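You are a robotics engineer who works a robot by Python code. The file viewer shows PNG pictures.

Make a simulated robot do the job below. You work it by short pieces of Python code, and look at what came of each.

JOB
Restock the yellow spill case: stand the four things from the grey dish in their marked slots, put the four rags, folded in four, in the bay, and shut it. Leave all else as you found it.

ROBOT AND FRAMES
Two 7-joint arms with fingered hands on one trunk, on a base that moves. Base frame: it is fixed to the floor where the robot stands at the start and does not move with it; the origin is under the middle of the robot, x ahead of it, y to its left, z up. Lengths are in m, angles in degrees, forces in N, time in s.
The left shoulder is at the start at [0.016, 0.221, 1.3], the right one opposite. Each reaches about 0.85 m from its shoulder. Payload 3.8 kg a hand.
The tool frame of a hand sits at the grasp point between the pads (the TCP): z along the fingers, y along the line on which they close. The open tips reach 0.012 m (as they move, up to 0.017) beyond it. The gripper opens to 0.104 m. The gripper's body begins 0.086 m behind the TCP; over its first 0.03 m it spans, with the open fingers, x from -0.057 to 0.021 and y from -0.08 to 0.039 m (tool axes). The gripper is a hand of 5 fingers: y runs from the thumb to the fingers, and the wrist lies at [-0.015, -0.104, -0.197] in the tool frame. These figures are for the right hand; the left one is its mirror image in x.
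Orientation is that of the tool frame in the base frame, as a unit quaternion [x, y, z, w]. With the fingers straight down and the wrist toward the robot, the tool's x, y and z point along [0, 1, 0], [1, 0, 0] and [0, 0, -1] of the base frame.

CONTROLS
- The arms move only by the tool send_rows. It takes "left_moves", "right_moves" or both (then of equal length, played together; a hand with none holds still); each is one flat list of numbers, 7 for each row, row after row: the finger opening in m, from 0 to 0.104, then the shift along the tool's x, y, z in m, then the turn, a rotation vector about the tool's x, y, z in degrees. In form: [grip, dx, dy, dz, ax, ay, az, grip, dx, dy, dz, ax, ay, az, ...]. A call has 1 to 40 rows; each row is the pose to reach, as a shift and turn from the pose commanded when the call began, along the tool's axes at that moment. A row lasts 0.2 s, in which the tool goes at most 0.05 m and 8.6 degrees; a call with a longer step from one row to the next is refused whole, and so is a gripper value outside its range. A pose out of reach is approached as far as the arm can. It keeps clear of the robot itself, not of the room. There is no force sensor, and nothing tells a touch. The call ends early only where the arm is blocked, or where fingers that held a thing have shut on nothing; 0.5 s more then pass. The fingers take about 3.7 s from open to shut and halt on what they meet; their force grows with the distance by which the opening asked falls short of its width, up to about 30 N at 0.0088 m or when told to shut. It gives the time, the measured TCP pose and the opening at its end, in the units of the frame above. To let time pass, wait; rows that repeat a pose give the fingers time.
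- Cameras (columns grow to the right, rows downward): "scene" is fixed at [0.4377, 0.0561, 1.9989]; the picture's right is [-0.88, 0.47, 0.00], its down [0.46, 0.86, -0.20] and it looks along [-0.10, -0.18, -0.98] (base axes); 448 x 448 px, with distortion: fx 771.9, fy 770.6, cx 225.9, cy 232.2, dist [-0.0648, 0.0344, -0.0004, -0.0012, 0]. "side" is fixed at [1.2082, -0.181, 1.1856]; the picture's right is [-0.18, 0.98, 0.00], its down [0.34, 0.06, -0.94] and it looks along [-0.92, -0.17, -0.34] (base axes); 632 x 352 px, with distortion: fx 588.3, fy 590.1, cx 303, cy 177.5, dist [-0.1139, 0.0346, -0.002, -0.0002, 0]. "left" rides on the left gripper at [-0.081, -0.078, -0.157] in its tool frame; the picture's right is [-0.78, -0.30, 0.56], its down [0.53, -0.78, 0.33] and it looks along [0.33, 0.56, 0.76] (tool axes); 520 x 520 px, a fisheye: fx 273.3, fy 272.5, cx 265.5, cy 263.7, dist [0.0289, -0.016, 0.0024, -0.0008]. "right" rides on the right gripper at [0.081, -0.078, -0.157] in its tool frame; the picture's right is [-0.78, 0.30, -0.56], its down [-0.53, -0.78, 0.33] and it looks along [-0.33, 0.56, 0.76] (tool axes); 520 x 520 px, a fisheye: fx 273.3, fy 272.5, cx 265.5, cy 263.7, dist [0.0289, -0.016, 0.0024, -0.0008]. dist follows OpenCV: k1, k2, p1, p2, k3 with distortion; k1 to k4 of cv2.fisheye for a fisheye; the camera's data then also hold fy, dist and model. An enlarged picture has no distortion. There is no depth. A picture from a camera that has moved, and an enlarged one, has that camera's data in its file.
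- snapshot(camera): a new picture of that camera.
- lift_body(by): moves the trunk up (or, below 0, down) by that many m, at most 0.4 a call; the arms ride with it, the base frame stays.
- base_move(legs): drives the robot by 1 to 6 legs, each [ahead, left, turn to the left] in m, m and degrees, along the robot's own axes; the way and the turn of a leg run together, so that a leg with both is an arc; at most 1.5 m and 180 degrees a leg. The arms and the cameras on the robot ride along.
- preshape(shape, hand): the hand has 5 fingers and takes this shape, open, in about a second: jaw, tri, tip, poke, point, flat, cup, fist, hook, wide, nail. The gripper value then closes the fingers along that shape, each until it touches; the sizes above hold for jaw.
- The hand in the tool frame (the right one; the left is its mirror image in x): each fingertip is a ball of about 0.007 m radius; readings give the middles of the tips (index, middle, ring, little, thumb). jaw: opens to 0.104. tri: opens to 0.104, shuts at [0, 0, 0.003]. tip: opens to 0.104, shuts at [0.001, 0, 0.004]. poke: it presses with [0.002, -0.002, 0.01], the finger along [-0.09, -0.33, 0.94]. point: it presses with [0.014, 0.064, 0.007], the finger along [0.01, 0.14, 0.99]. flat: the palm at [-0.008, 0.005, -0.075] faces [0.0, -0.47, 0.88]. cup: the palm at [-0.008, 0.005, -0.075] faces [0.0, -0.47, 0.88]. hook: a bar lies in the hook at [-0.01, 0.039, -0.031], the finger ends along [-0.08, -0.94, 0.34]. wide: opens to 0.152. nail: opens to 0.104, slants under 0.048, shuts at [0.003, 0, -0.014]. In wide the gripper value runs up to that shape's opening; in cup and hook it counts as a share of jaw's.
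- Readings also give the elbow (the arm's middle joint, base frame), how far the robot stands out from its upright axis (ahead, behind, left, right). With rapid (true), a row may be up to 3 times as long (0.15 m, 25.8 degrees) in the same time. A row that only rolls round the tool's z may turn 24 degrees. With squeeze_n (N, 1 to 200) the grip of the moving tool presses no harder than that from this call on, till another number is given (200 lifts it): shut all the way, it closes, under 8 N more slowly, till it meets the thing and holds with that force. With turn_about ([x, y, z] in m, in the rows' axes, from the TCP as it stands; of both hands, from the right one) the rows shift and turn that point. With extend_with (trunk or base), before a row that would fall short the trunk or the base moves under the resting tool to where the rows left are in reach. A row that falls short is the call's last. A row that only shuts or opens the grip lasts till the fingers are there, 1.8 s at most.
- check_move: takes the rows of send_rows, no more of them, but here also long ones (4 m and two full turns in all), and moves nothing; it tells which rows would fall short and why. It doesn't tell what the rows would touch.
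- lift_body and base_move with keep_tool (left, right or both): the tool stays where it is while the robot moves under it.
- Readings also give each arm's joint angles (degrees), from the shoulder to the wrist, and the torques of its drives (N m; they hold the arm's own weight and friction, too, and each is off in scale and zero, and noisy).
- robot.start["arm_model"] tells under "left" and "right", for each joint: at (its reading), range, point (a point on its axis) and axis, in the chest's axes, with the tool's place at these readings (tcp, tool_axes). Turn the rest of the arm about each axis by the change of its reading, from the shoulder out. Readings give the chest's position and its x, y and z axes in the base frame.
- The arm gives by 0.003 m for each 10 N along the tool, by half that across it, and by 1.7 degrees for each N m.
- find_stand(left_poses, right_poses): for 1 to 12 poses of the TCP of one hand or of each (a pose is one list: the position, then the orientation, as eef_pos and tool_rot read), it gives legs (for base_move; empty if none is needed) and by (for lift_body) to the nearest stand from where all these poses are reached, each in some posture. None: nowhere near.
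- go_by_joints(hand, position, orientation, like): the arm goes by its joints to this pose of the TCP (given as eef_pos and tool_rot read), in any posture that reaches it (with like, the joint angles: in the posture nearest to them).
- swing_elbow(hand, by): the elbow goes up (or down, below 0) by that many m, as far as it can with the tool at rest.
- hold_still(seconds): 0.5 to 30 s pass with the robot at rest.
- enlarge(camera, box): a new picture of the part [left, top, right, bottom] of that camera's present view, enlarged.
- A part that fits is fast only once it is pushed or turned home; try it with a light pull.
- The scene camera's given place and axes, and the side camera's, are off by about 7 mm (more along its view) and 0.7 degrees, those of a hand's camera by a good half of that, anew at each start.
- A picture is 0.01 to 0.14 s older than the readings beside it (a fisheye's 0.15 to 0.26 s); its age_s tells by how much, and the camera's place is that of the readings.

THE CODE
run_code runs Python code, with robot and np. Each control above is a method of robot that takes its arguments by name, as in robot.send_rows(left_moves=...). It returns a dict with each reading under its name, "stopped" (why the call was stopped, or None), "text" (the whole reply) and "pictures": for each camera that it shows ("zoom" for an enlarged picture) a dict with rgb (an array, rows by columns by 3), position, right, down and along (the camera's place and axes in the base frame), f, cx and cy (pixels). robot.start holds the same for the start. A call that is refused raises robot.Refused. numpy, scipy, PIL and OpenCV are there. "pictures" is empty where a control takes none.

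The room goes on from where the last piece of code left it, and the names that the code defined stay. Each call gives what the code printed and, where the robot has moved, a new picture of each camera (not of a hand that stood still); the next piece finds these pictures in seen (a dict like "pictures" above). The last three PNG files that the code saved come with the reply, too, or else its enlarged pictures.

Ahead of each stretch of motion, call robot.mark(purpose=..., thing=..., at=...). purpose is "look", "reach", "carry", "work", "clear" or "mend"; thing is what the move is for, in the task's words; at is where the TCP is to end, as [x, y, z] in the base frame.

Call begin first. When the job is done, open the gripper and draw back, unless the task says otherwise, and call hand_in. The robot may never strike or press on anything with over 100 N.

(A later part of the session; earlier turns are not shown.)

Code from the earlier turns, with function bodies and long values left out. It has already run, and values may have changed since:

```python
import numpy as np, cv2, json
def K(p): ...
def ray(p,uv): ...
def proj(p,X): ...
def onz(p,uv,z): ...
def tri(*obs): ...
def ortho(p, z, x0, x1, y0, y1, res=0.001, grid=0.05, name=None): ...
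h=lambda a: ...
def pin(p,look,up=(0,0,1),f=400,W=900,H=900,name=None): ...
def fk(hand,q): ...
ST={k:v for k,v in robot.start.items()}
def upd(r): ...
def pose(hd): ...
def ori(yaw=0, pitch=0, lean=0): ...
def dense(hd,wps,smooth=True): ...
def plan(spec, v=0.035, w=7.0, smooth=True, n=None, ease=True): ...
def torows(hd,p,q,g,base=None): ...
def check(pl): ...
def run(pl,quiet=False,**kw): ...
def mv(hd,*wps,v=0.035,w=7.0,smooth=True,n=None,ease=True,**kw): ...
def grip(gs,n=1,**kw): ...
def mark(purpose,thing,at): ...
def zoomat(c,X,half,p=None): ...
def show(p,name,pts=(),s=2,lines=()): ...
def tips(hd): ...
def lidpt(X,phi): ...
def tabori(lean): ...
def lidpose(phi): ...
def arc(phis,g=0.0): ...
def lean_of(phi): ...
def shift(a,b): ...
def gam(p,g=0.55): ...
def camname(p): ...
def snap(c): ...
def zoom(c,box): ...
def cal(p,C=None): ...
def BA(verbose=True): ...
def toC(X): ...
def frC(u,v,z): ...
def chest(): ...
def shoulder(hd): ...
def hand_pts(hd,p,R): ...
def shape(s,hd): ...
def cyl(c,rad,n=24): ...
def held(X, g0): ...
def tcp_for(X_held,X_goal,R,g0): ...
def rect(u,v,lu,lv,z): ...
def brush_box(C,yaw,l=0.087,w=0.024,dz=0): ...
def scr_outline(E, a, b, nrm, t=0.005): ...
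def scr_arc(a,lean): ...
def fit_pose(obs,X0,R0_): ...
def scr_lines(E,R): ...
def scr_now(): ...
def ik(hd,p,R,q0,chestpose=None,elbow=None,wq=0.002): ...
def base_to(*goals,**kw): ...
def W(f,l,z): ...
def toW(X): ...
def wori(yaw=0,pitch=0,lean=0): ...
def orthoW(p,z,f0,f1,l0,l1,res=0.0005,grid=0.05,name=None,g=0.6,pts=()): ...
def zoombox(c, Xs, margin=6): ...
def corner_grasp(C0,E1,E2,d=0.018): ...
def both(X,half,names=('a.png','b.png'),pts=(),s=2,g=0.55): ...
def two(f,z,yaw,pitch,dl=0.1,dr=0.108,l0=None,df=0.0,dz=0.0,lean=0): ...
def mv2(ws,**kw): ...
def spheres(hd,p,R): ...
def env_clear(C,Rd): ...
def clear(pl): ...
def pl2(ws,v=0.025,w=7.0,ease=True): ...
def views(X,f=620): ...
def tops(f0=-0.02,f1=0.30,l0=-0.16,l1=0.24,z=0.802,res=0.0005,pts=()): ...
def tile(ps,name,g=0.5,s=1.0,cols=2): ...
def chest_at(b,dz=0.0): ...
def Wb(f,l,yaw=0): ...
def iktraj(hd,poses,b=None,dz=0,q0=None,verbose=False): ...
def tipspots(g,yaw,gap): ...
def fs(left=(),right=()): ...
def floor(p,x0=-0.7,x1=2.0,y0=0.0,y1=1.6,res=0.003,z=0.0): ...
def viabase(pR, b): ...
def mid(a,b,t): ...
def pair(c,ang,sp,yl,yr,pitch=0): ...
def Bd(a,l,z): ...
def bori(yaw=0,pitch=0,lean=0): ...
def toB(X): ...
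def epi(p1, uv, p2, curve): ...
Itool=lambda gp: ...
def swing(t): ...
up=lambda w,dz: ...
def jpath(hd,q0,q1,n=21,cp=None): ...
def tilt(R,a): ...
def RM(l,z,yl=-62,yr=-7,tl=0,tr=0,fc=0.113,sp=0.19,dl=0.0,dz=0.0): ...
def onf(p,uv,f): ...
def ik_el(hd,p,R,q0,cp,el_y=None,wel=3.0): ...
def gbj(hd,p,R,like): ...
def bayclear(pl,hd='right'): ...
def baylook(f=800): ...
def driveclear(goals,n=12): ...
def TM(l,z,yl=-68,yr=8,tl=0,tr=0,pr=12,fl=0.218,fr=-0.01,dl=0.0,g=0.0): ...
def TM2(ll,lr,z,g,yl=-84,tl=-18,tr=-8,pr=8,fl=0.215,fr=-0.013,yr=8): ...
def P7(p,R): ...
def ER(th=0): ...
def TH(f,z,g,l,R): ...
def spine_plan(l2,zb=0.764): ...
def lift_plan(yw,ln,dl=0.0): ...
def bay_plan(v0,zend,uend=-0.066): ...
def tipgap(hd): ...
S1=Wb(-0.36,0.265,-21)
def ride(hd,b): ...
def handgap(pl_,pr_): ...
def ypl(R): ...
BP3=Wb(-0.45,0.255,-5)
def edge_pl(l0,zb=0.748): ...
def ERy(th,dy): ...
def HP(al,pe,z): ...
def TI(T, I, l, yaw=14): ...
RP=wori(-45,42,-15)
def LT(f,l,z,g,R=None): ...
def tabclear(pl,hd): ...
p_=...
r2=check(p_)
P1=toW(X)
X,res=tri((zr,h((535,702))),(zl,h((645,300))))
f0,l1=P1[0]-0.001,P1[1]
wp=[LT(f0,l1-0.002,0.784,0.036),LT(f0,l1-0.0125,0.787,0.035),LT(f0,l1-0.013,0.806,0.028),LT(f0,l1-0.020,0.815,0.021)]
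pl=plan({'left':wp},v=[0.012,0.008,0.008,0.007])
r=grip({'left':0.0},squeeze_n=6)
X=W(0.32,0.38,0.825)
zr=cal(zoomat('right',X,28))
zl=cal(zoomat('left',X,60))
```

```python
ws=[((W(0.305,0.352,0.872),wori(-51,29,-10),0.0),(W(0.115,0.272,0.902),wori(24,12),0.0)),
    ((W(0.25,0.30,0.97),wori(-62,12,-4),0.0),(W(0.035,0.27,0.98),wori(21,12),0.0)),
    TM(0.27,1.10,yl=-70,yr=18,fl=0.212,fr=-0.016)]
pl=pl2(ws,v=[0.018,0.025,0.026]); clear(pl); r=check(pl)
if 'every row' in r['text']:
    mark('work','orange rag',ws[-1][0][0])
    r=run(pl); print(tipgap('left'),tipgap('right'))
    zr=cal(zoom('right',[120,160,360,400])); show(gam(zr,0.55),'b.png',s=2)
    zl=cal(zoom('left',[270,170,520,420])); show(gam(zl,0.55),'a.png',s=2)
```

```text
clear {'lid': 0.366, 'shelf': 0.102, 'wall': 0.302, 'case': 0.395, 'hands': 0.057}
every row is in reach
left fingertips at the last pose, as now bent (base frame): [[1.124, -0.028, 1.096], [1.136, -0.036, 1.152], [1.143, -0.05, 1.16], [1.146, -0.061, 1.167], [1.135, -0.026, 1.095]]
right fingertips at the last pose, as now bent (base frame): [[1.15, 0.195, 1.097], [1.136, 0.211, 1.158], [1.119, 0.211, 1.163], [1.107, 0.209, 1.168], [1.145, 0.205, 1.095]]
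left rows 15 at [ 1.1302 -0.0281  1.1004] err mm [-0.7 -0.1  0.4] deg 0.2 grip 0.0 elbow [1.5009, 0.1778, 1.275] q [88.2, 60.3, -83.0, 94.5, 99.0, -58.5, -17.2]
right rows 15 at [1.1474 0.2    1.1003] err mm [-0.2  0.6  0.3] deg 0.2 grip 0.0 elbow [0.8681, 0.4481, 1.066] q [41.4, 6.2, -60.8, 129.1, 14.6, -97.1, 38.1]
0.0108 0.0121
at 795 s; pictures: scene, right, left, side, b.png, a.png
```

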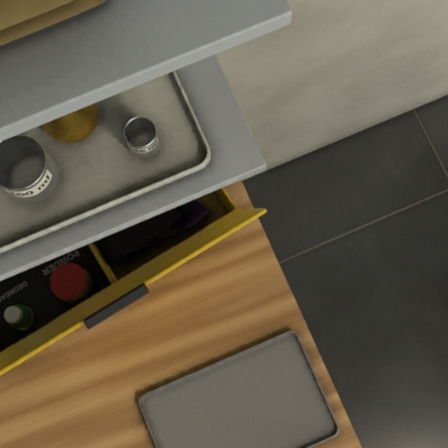

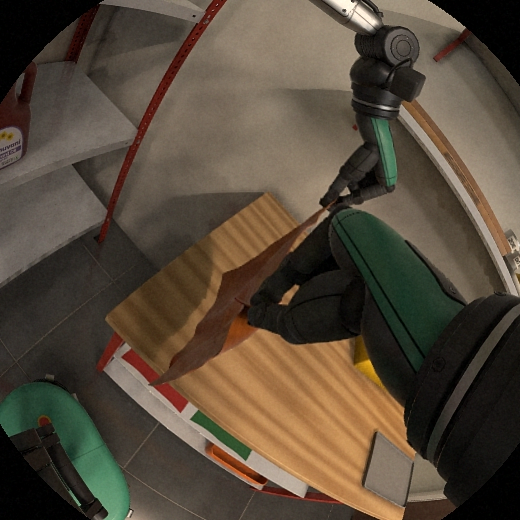

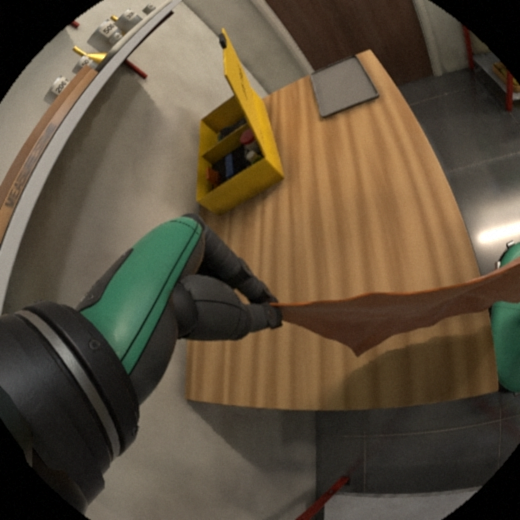

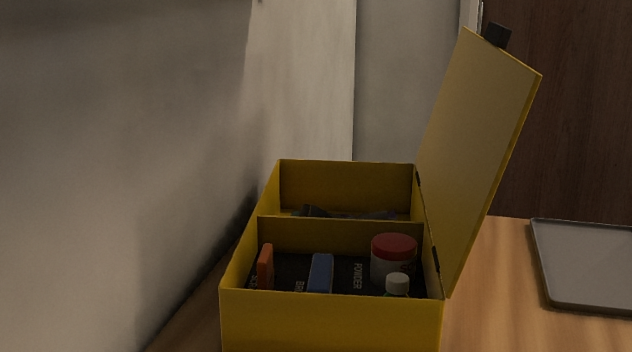

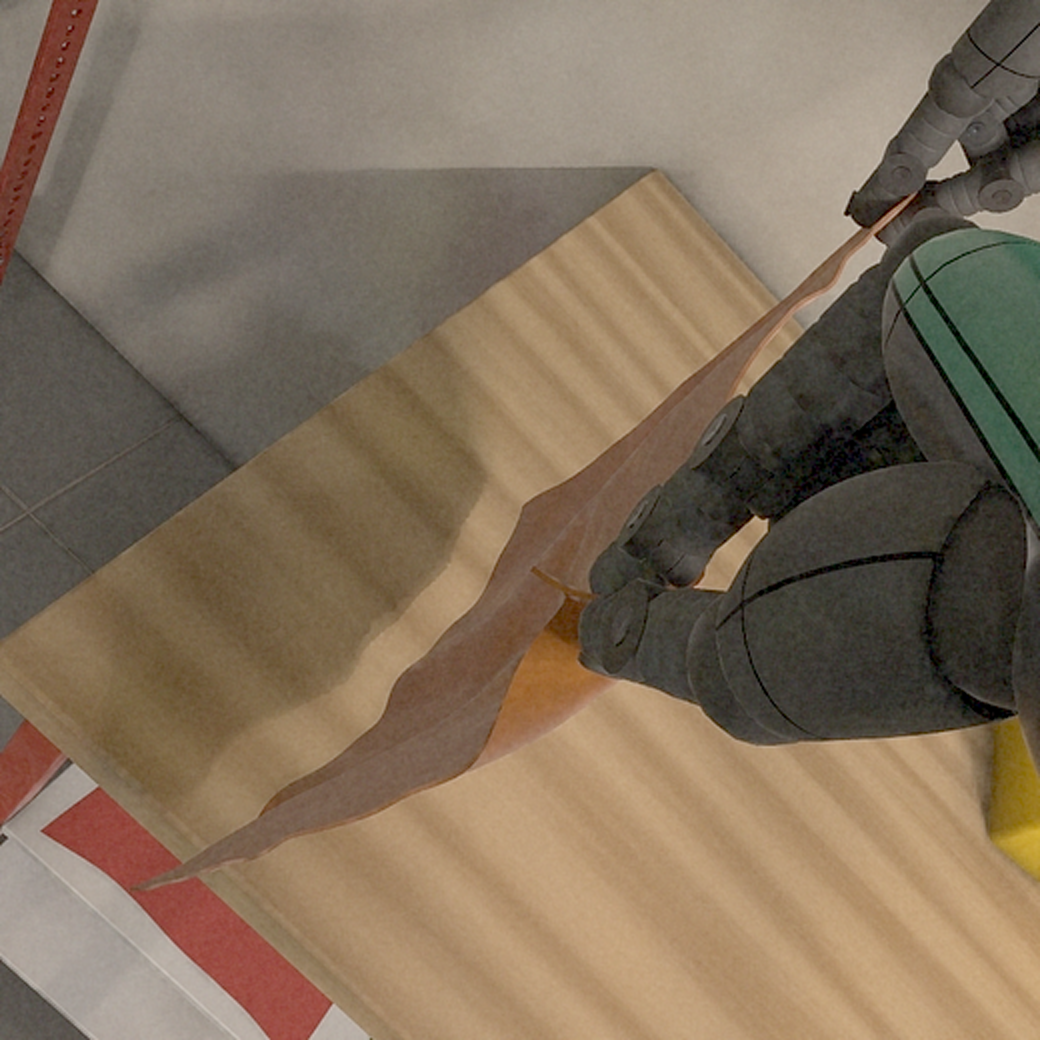

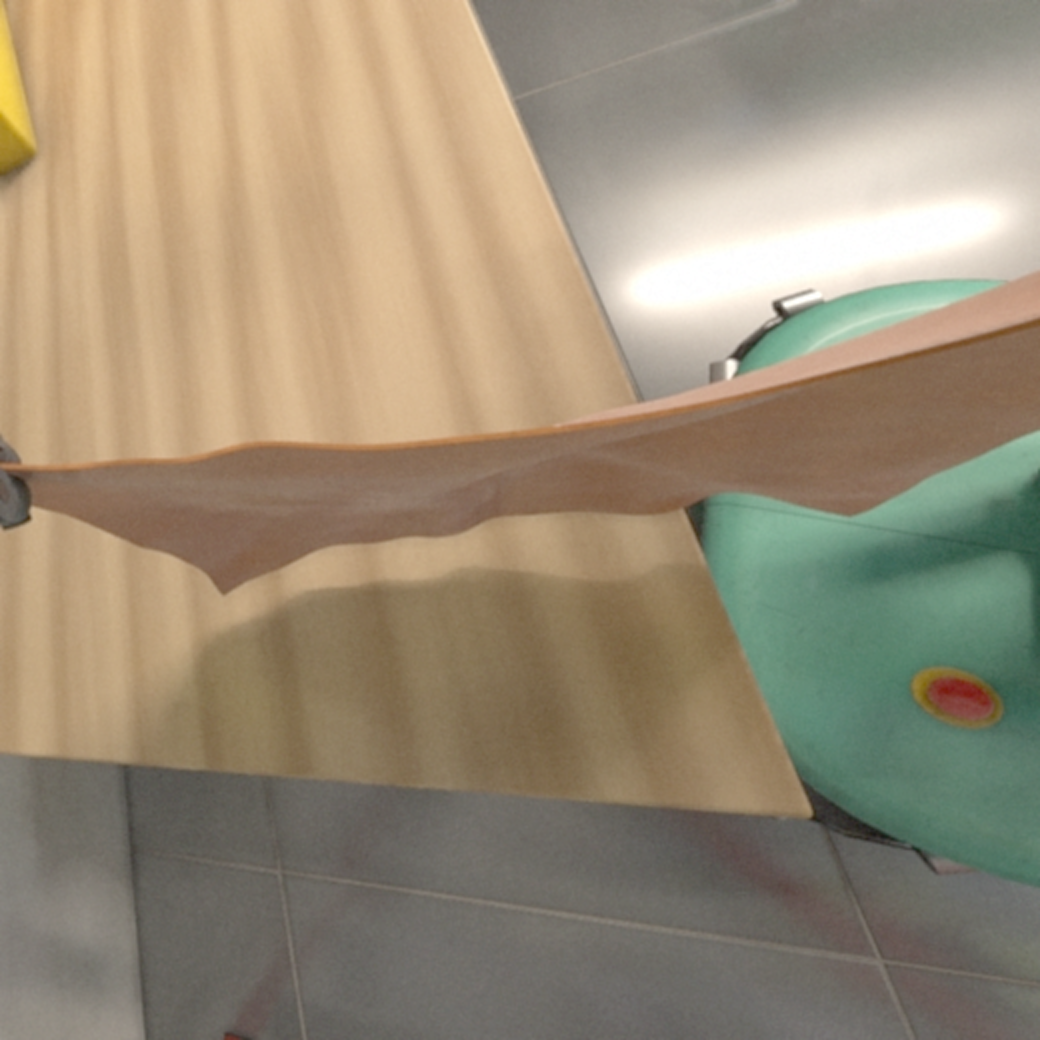

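```python
for a,b in [((224,596),(523,506)),((852,515),(132,888))]:
    X,res=tri((zl,h(a)),(zr,h(b))); print(toW(X),res)
print(toW(pose('left')[0]),toW(pose('right')[0]),ST['left_fingertips'])
z1=cal(zoomat('left',pose('left')[0],40)); show(gam(z1,0.55),'a.png',s=2)
z2=cal(zoomat('right',pose('left')[0],22)); show(gam(z2,0.55),'b.png',s=2)
```

```text
[0.2208 0.2788 0.8426] [0.0068 0.0068]
[-0.033   0.2762  0.8473] [0.0072 0.0072]
[0.2122 0.2693 1.1004] [-0.0165  0.2697  1.1003] [[-0.0014, 0.0045, 0.0041], [0.0089, -0.0031, -0.0584], [0.0247, -0.0041, -0.0666], [0.0366, -0.0049, -0.0718], [0.0001, -0.0062, 0.0048]]
at 797 s; pictures: a.png, b.png
```

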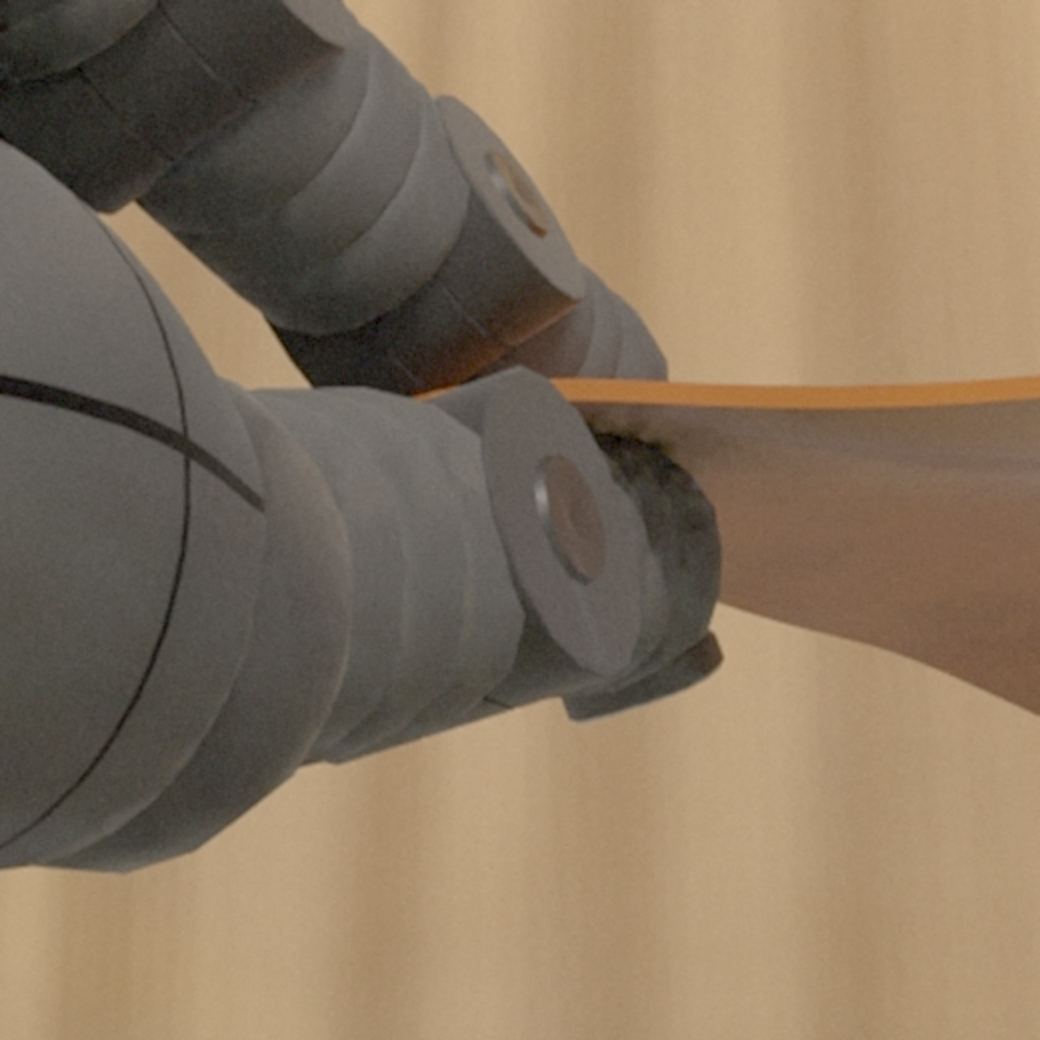

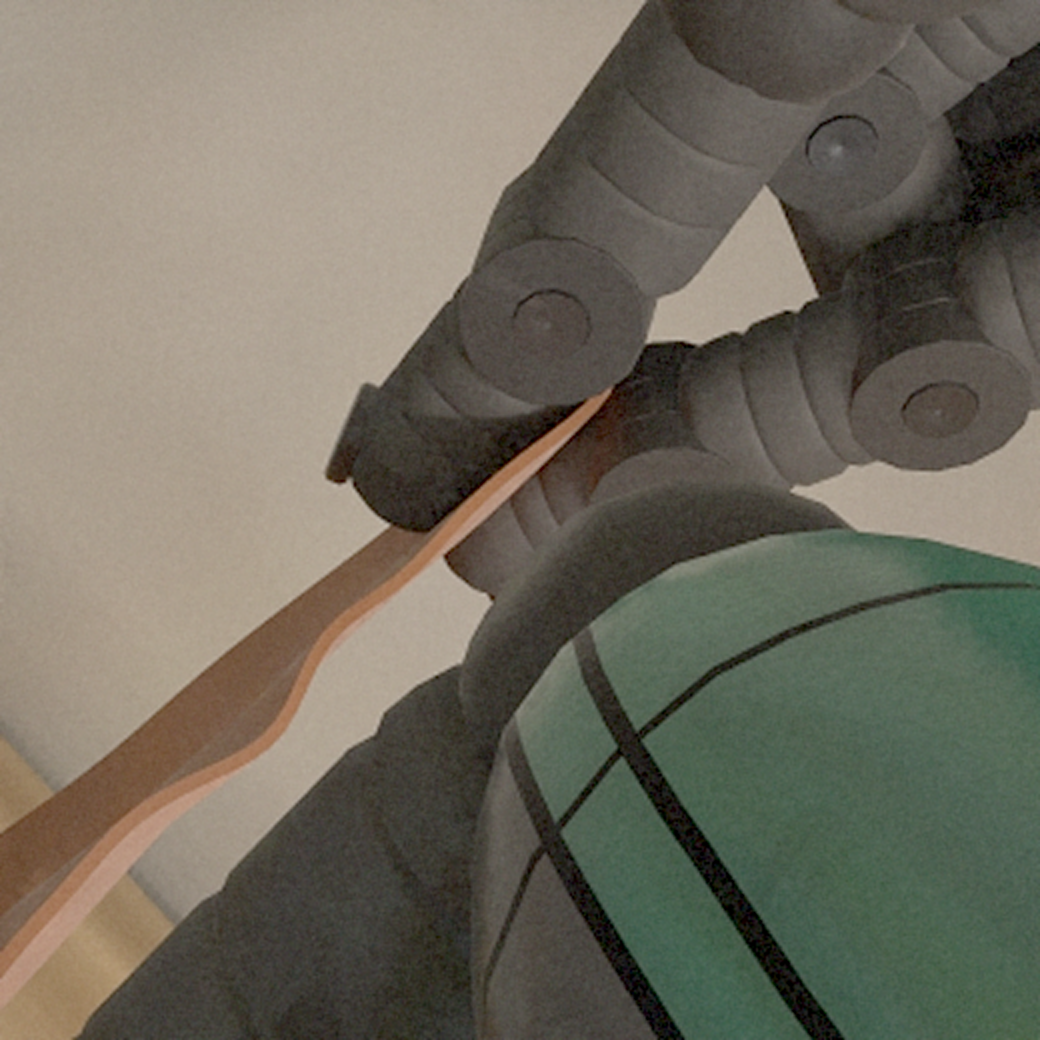

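```python
for hd in ('left','right'):
    print(hd,toW(pose(hd)[0]),tipgap(hd))
```

```text
left [0.2122 0.2693 1.1004] 0.0108
right [-0.0165  0.2697  1.1003] 0.0121
at 797 s; pictures: none, as the robot has not moved
```

```python
kw=dict(fl=0.212,fr=-0.016,yr=18)
ws=[TM(0.215,1.076,yl=-70,**kw),TM(0.13,1.003,yl=-74,tl=-4,**kw),TM(0.04,0.922,yl=-78,tl=-8,**kw)]
pl=pl2(ws,v=0.022)
clear(pl); r=check(pl)
```

```text
clear {'lid': 0.149, 'shelf': 0.099, 'wall': 0.372, 'case': 0.186, 'hands': 0.096}
every row is in reach
left fingertips at the last pose, as now bent (base frame): [[0.896, -0.01, 0.918], [0.914, -0.02, 0.979], [0.918, -0.035, 0.985], [0.921, -0.047, 0.99], [0.907, -0.01, 0.915]]
right fingertips at the last pose, as now bent (base frame): [[0.922, 0.211, 0.918], [0.907, 0.227, 0.979], [0.89, 0.227, 0.984], [0.878, 0.225, 0.989], [0.916, 0.221, 0.916]]
at 797 s; pictures: scene, side
```

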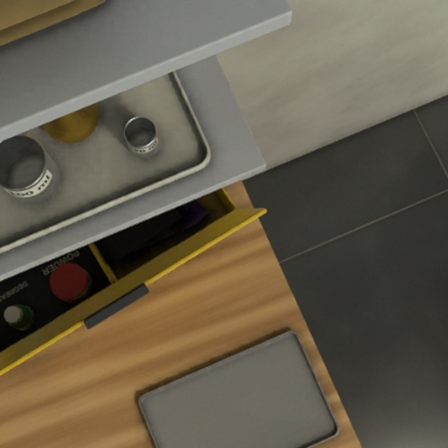

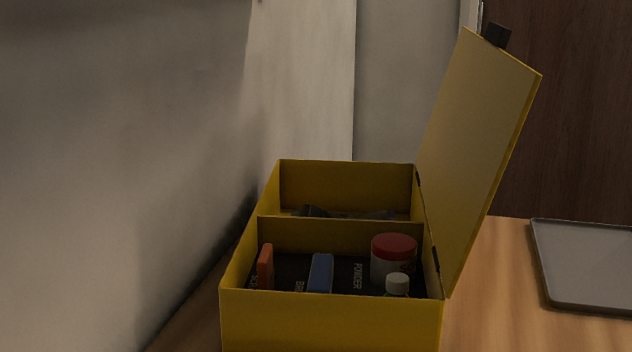

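```python
mark('work','orange rag',W(0.1,0.04,0.922))
run(pl)
print(tipgap('left'),tipgap('right'))
sl,sr=tops(-0.06,0.30,-0.02,0.30)
```

```text
left rows 15 at [ 0.9022 -0.0109  0.9205] err mm [ 0.7  0.2 -1.5] deg 0.5 grip 0.0 elbow [1.298, 0.166, 1.179] q [69.9, 17.8, -82.6, 53.0, 98.5, -38.8, -34.9]
right rows 15 at [0.9184 0.2151 0.921 ] err mm [ 0.2 -1.2 -1. ] deg 0.2 grip 0.0 elbow [0.7291, 0.648, 1.102] q [19.0, 52.4, -47.1, 123.9, 31.3, -45.1, 21.6]
0.0108 0.0121
at 800 s; pictures: scene, right, left, side, a.png, b.png
```

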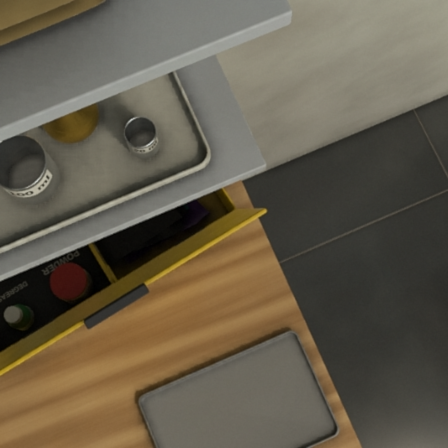

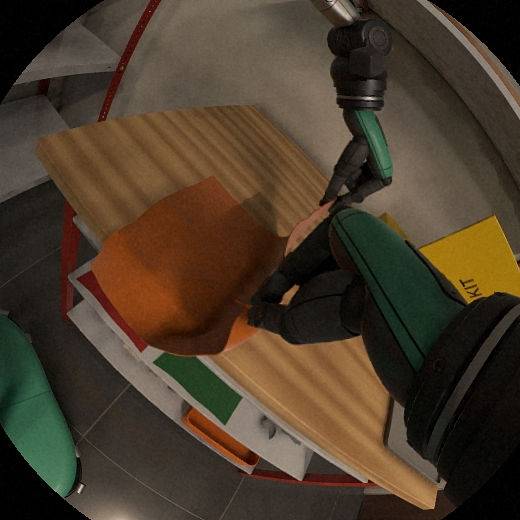

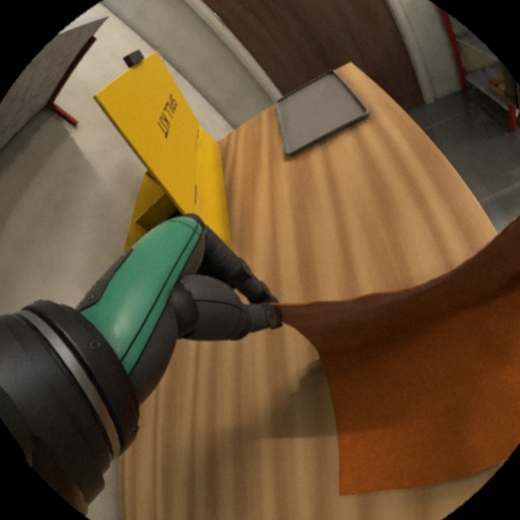

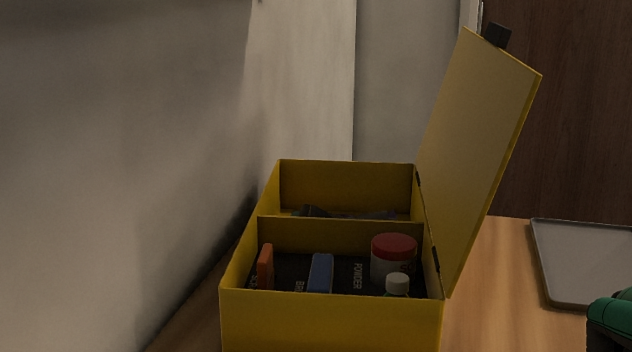

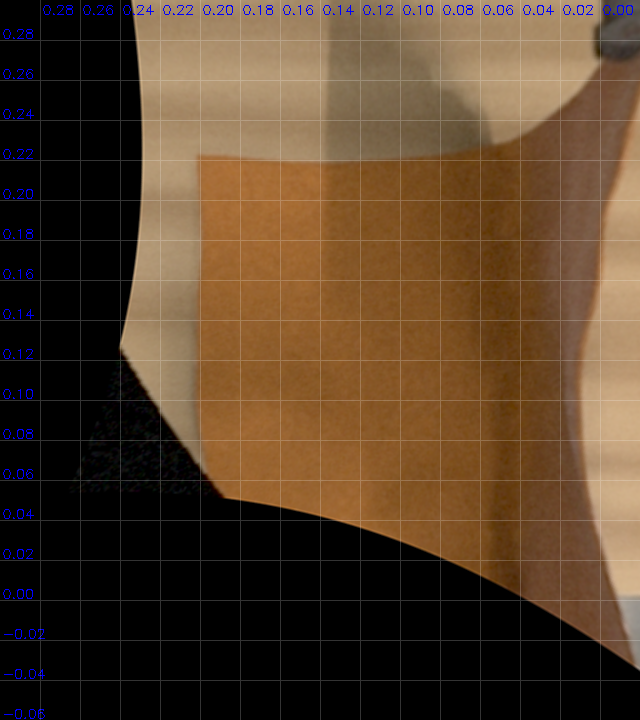

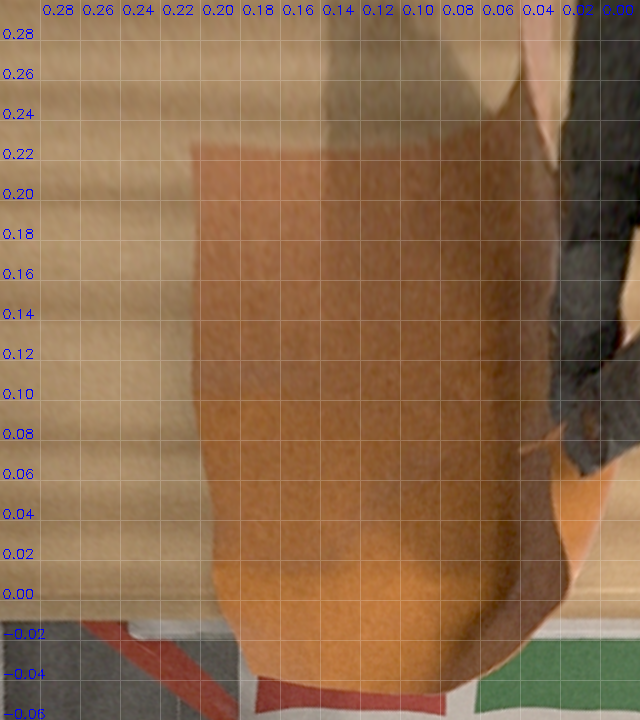

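```python
ql=pin(sl,W(0.1,0.08,0.86)-sl['position'],f=430,W=800,H=800); qr=pin(sr,W(0.03,0.08,0.86)-sr['position'],f=520,W=800,H=800)
show(gam(ql),'a.png',s=1); show(gam(qr),'b.png',s=1)
ws=[TM(0.094,0.908,yl=-80,tl=-10,**kw),TM(0.143,0.877,yl=-82,tl=-14,tr=-4,pr=10,**kw),TM(0.173,0.838,yl=-84,tl=-18,tr=-8,pr=8,**kw)]
pl=pl2(ws,v=0.018)
clear(pl); r=check(pl)
```

```text
clear {'lid': 0.155, 'shelf': 0.153, 'wall': 0.376, 'case': 0.19, 'hands': 0.107}
every row is in reach
left fingertips at the last pose, as now bent (base frame): [[1.027, -0.02, 0.836], [1.055, -0.031, 0.893], [1.058, -0.047, 0.899], [1.061, -0.059, 0.903], [1.037, -0.021, 0.831]]
right fingertips at the last pose, as now bent (base frame): [[1.054, 0.203, 0.835], [1.049, 0.214, 0.897], [1.033, 0.214, 0.905], [1.022, 0.211, 0.912], [1.048, 0.212, 0.834]]
at 800 s; pictures: scene, side, a.png, b.png
```

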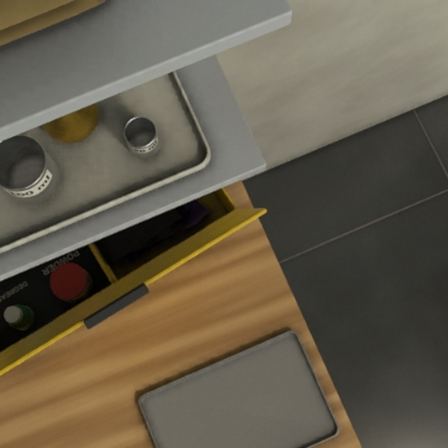

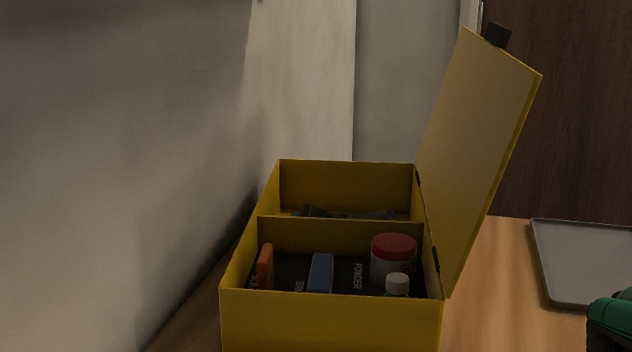

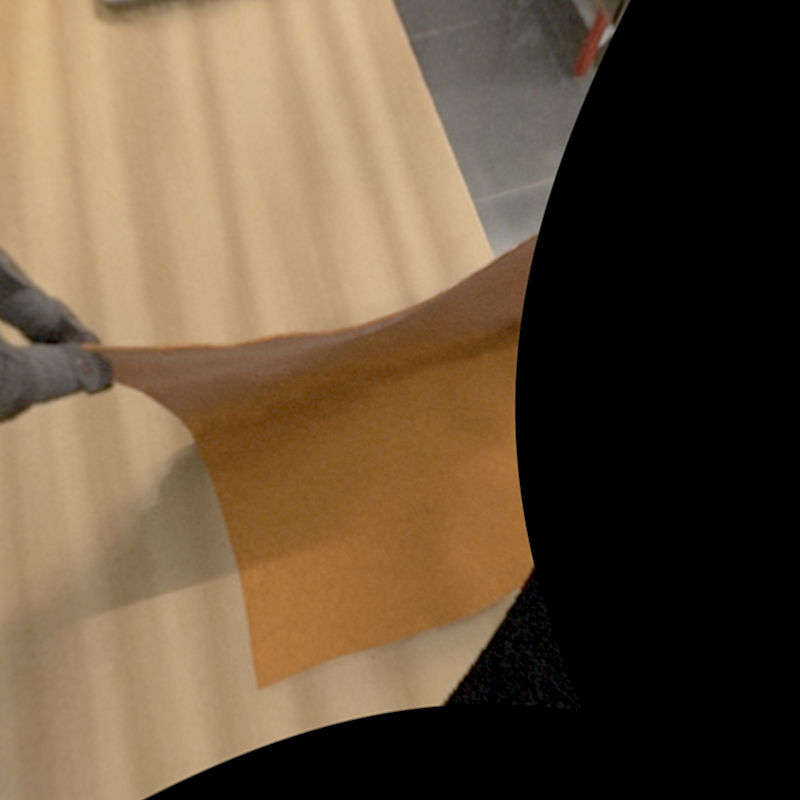

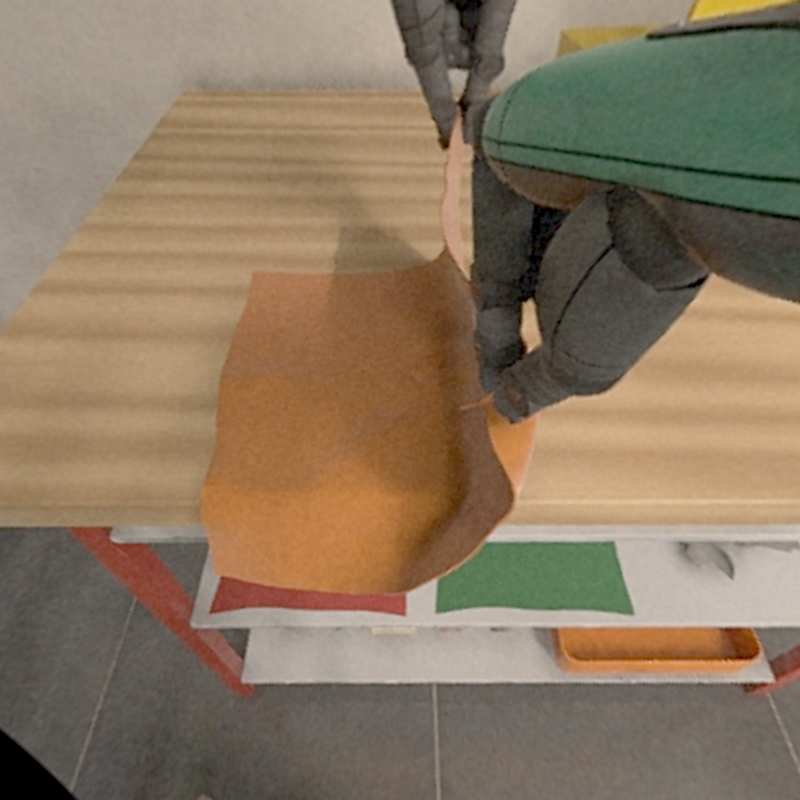

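```python
mark('work','orange rag',W(0.1,0.173,0.838))
run(pl)
print(tipgap('left'),tipgap('right'))
sl,sr=tops(-0.06,0.30,-0.02,0.30)
qr=pin(sr,W(0.03,0.12,0.81)-sr['position'],f=520,W=800,H=800); show(gam(qr),'c.png',s=1)
```

```text
left rows 11 at [ 1.0334 -0.0211  0.838 ] err mm [-0.8 -0.3 -0. ] deg 0.3 grip 0.0 elbow [1.3931, 0.1959, 1.1138] q [48.7, 32.4, -63.6, 55.5, 118.8, -42.4, -77.9]
right rows 11 at [1.0517 0.2063 0.8376] err mm [ 0.8 -0.2 -0.4] deg 0.2 grip 0.0 elbow [0.8359, 0.593, 1.0169] q [15.7, 24.6, -61.1, 111.5, -1.0, -60.1, 27.2]
0.0114 0.0121
at 804 s; pictures: scene, right, left, side, a.png, b.png, c.png
```

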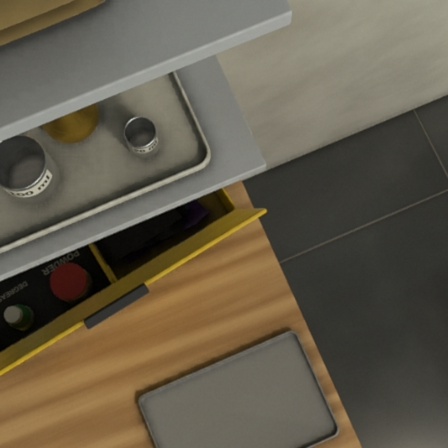

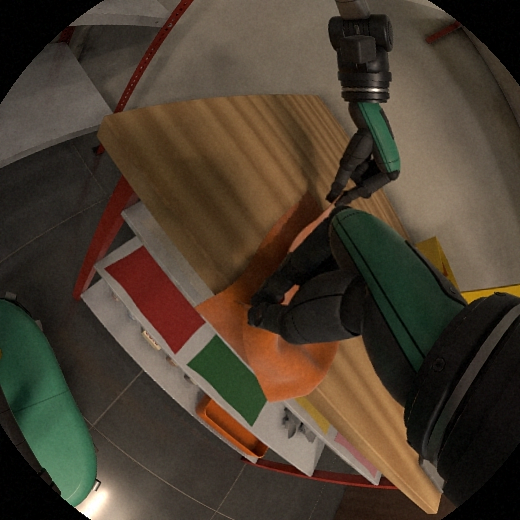

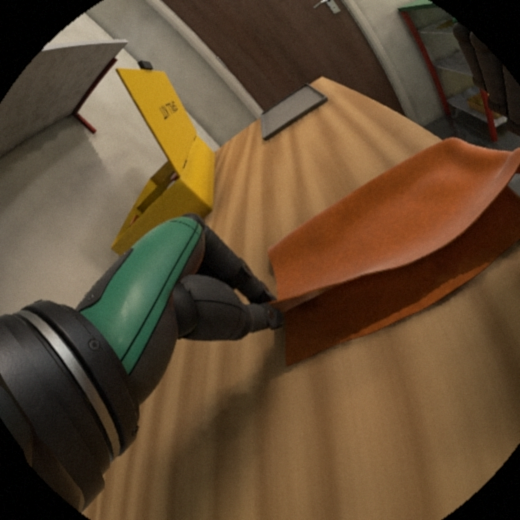

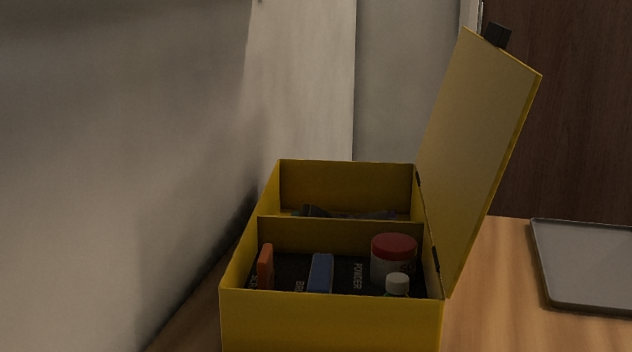

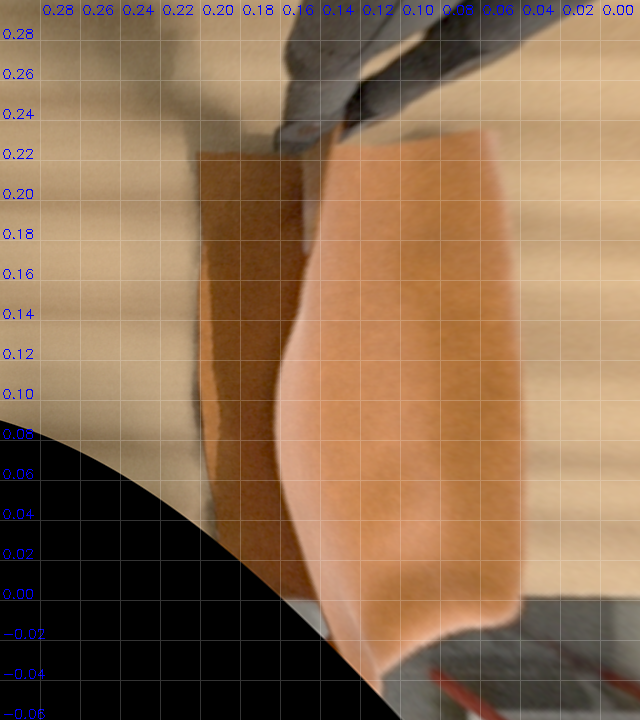

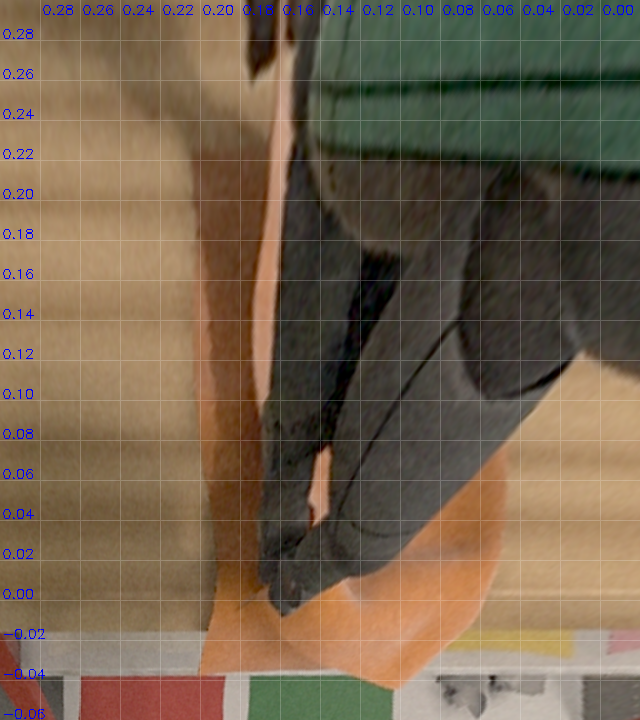

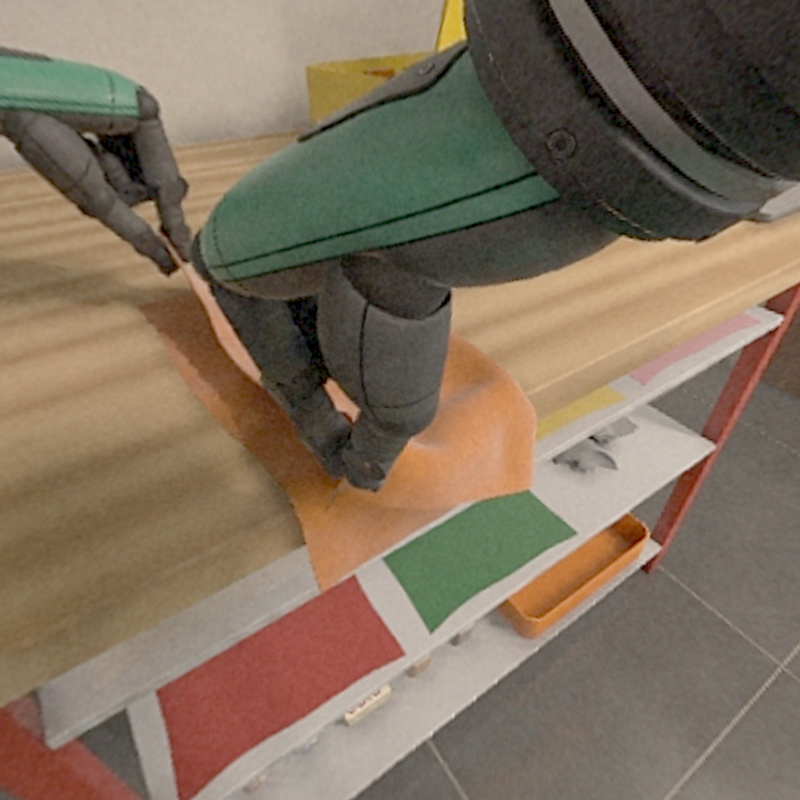

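```python
k2=dict(fl=0.211,fr=-0.019,yr=18)
ws=[TM2(0.184,0.186,0.828,0,**k2),TM2(0.189,0.193,0.828,0.014,**k2),TM2(0.192,0.197,0.84,0.028,**k2),TM2(0.204,0.204,0.875,0.033,tl=-12,tr=-5,**k2),
    ((W(0.19,0.27,0.96),wori(-78,2),0.033),(W(-0.02,0.17,0.925),wori(16,16),0.04))]
pl=pl2(ws,v=[0.008,0.006,0.01,0.02,0.03])
clear(pl); r=check(pl)
if 'every row' in r['text']:
    mark('clear','orange rag',W(-0.02,0.17,0.925))
    run(pl)
    sl,sr=tops(-0.06,0.30,-0.02,0.30)
    qr=pin(sr,W(0.03,0.12,0.81)-sr['position'],f=620,W=800,H=800); show(gam(qr),'c.png',s=1)
```

```text
clear {'lid': 0.29, 'shelf': 0.138, 'wall': 0.379, 'case': 0.297, 'hands': 0.113}
every row is in reach
left fingertips at the last pose, as now bent (base frame): [[1.128, -0.005, 0.956], [1.139, -0.014, 1.019], [1.142, -0.03, 1.026], [1.145, -0.042, 1.031], [1.139, -0.005, 0.955]]
right fingertips at the last pose, as now bent (base frame): [[1.051, 0.206, 0.923], [1.036, 0.227, 0.982], [1.019, 0.228, 0.987], [1.007, 0.227, 0.992], [1.046, 0.216, 0.92]]
left rows 13 at [ 1.1327 -0.0055  0.9597] err mm [ 0.2  0.5 -0.3] deg 0.3 grip 0.0341 elbow [1.5052, 0.189, 1.214] q [66.7, 59.9, -78.4, 93.1, 97.6, -45.6, -33.6]
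right rows 13 at [1.0486 0.2112 0.9255] err mm [0.4 0.4 0.5] deg 0.2 grip 0.0408 elbow [0.81, 0.6202, 1.0281] q [12.9, 31.6, -54.7, 127.0, 3.0, -57.9, 31.1]
at 807 s; pictures: scene, right, left, side, a.png, b.png, c.png
```

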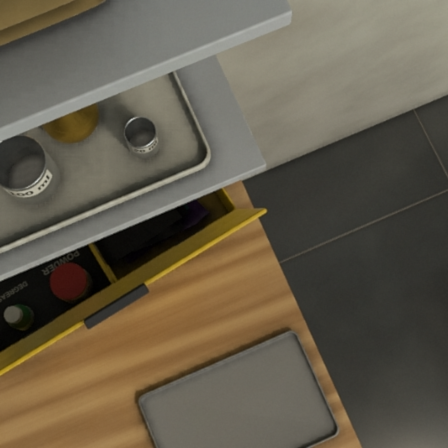

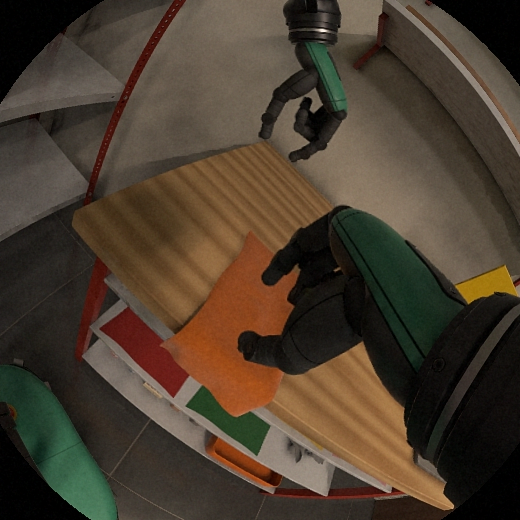

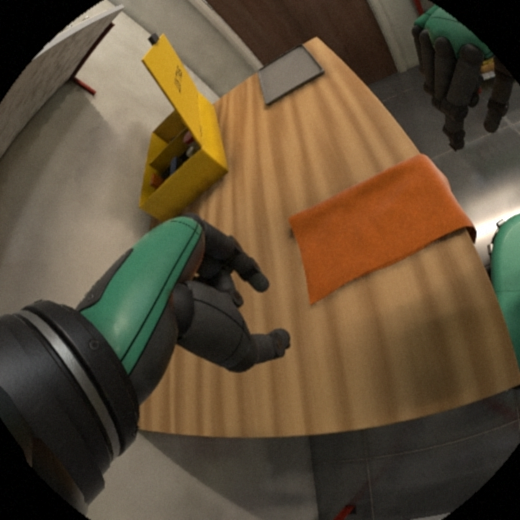

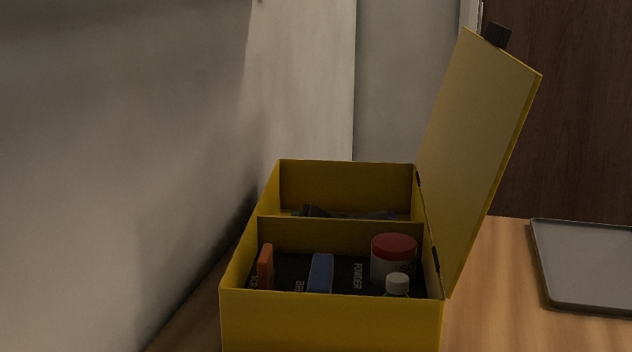

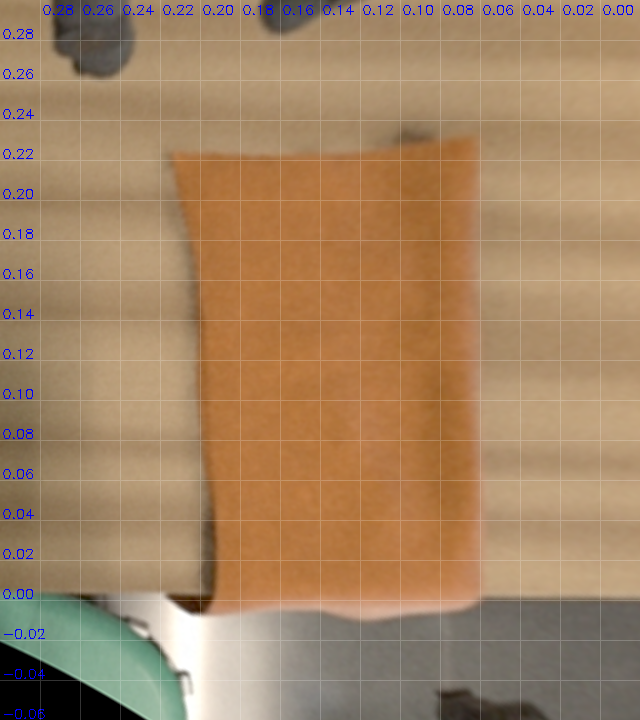

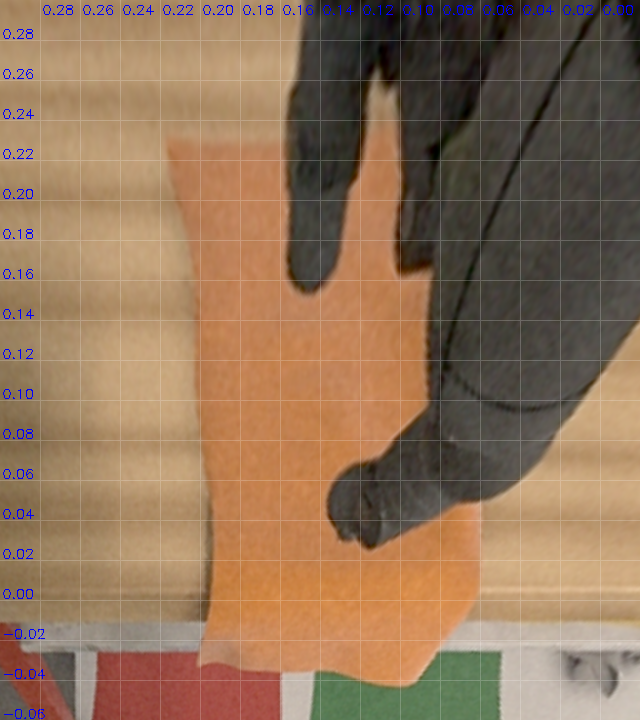

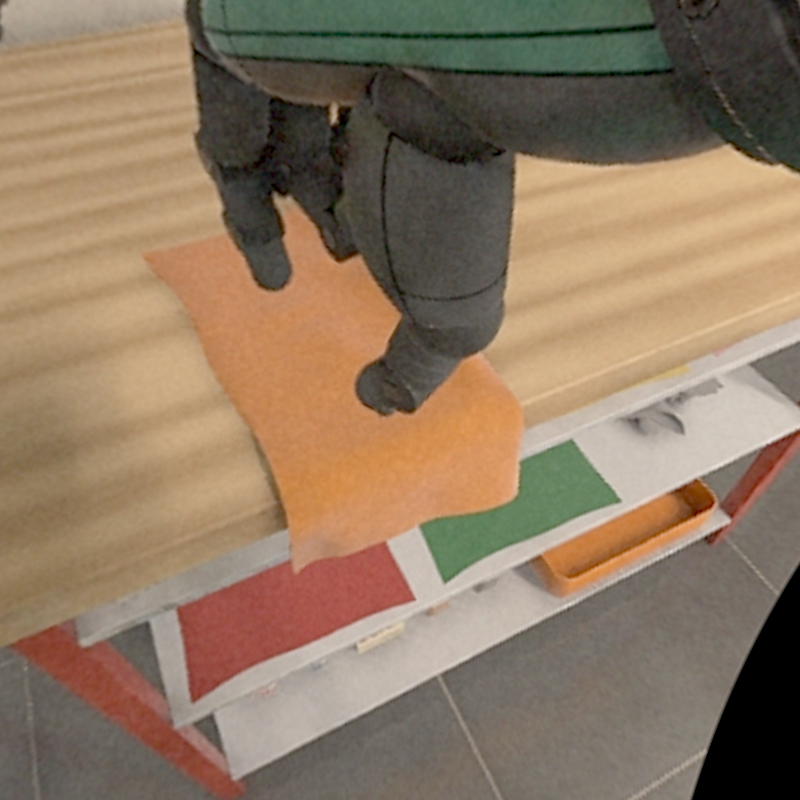

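```python
print(BP3,S1,ST['base'] if 'base' in ST else list(ST.keys()))
for hd in ('left','right'):
    p,R=ride(hd,BP3); print(hd,toW(p),ypl(R))
print(driveclear([BP3]))
```

```text
(1.1644416324176121, 0.63337000212071, -99.2) (1.16782333944837, 0.5428793171992324, -115.2) ['stopped', 'text', 'clock', 'left_eef_pos', 'left_tool_rot', 'left_grip_width', 'left_shape', 'left_fingertips', 'left_joint angles', 'left_joint torques', 'left_elbow', 'right_eef_pos', 'right_tool_rot', 'right_grip_width', 'right_shape', 'right_fingertips', 'right_joint angles', 'right_joint torques', 'right_elbow', 'trunk travel left (down, up)', 'robot x, y, heading', 'stands out', 'chest position', 'chest axes', 'pictures', 'arm_model', "left joints allow a turn about the tool's z of", "right joints allow a turn about the tool's z of", 'left hand out of reach, approached as far as the arm can', 'cut short', 'stopped in row 4 (right hand)', 'stopped in row 13 (left hand)', 'right hand out of reach, approached as far as the arm can']
left [0.0786 0.4174 0.9597] [-61.6   2.2  -0.3]
right [-0.0949  0.2627  0.9255] [32.4 15.8  0. ]
{'llid': 0.37, 'lshelf': 0.14, 'lwall': 0.399, 'lcase': 0.4, 'rlid': 0.382, 'rshelf': 0.412, 'rwall': 0.633, 'rcase': 0.427, 'leg': 0.915, 'corner': 0.908}
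{'llid': 0.37, 'lshelf': 0.14, 'lwall': 0.399, 'lcase': 0.4, 'rlid': 0.382, 'rshelf': 0.412, 'rwall': 0.633, 'rcase': 0.427, 'leg': 0.915, 'corner': 0.908}
at 807 s; pictures: none, as the robot has not moved
```

```python
l0=0.13
mark('reach','orange rag',W(-0.056,l0+0.003,0.803))
base_to(BP3)
pl=plan({'right':[(W(-0.08,l0+0.035,0.866),ER(14),0.056),(W(-0.058,l0+0.003,0.803),ER(0),0.062)]},v=[0.035,0.025],w=8)
clear(pl); r=check(pl)
if 'every row' in r['text']:
    run(pl)
    ql,qr=views(W(0.0,l0,0.79),f=700)
```

```text
base [1.1672, 0.6346, -99.0] R [1.1472, 0.277, 0.9247] L [1.2896, 0.0933, 0.9584]
clear {'lid': 0.455, 'shelf': 0.467, 'wall': 0.699, 'case': 0.459, 'hands': 0.177}
every row is in reach
right fingertips at the last pose, as now bent (base frame): [[1.016, 0.245, 0.83], [0.991, 0.295, 0.808], [0.973, 0.298, 0.806], [0.959, 0.301, 0.806], [1.013, 0.254, 0.776]]
right rows 11 at [1.0135 0.2532 0.8042] err mm [-0.6  1.8  1.2] deg 0.3 grip 0.0607 elbow [0.939, 0.663, 0.9879] q [-6.2, 2.4, -9.1, 53.3, -15.4, 73.9, 13.6]
at 811 s; pictures: scene, right, left, side, a.png, b.png
```

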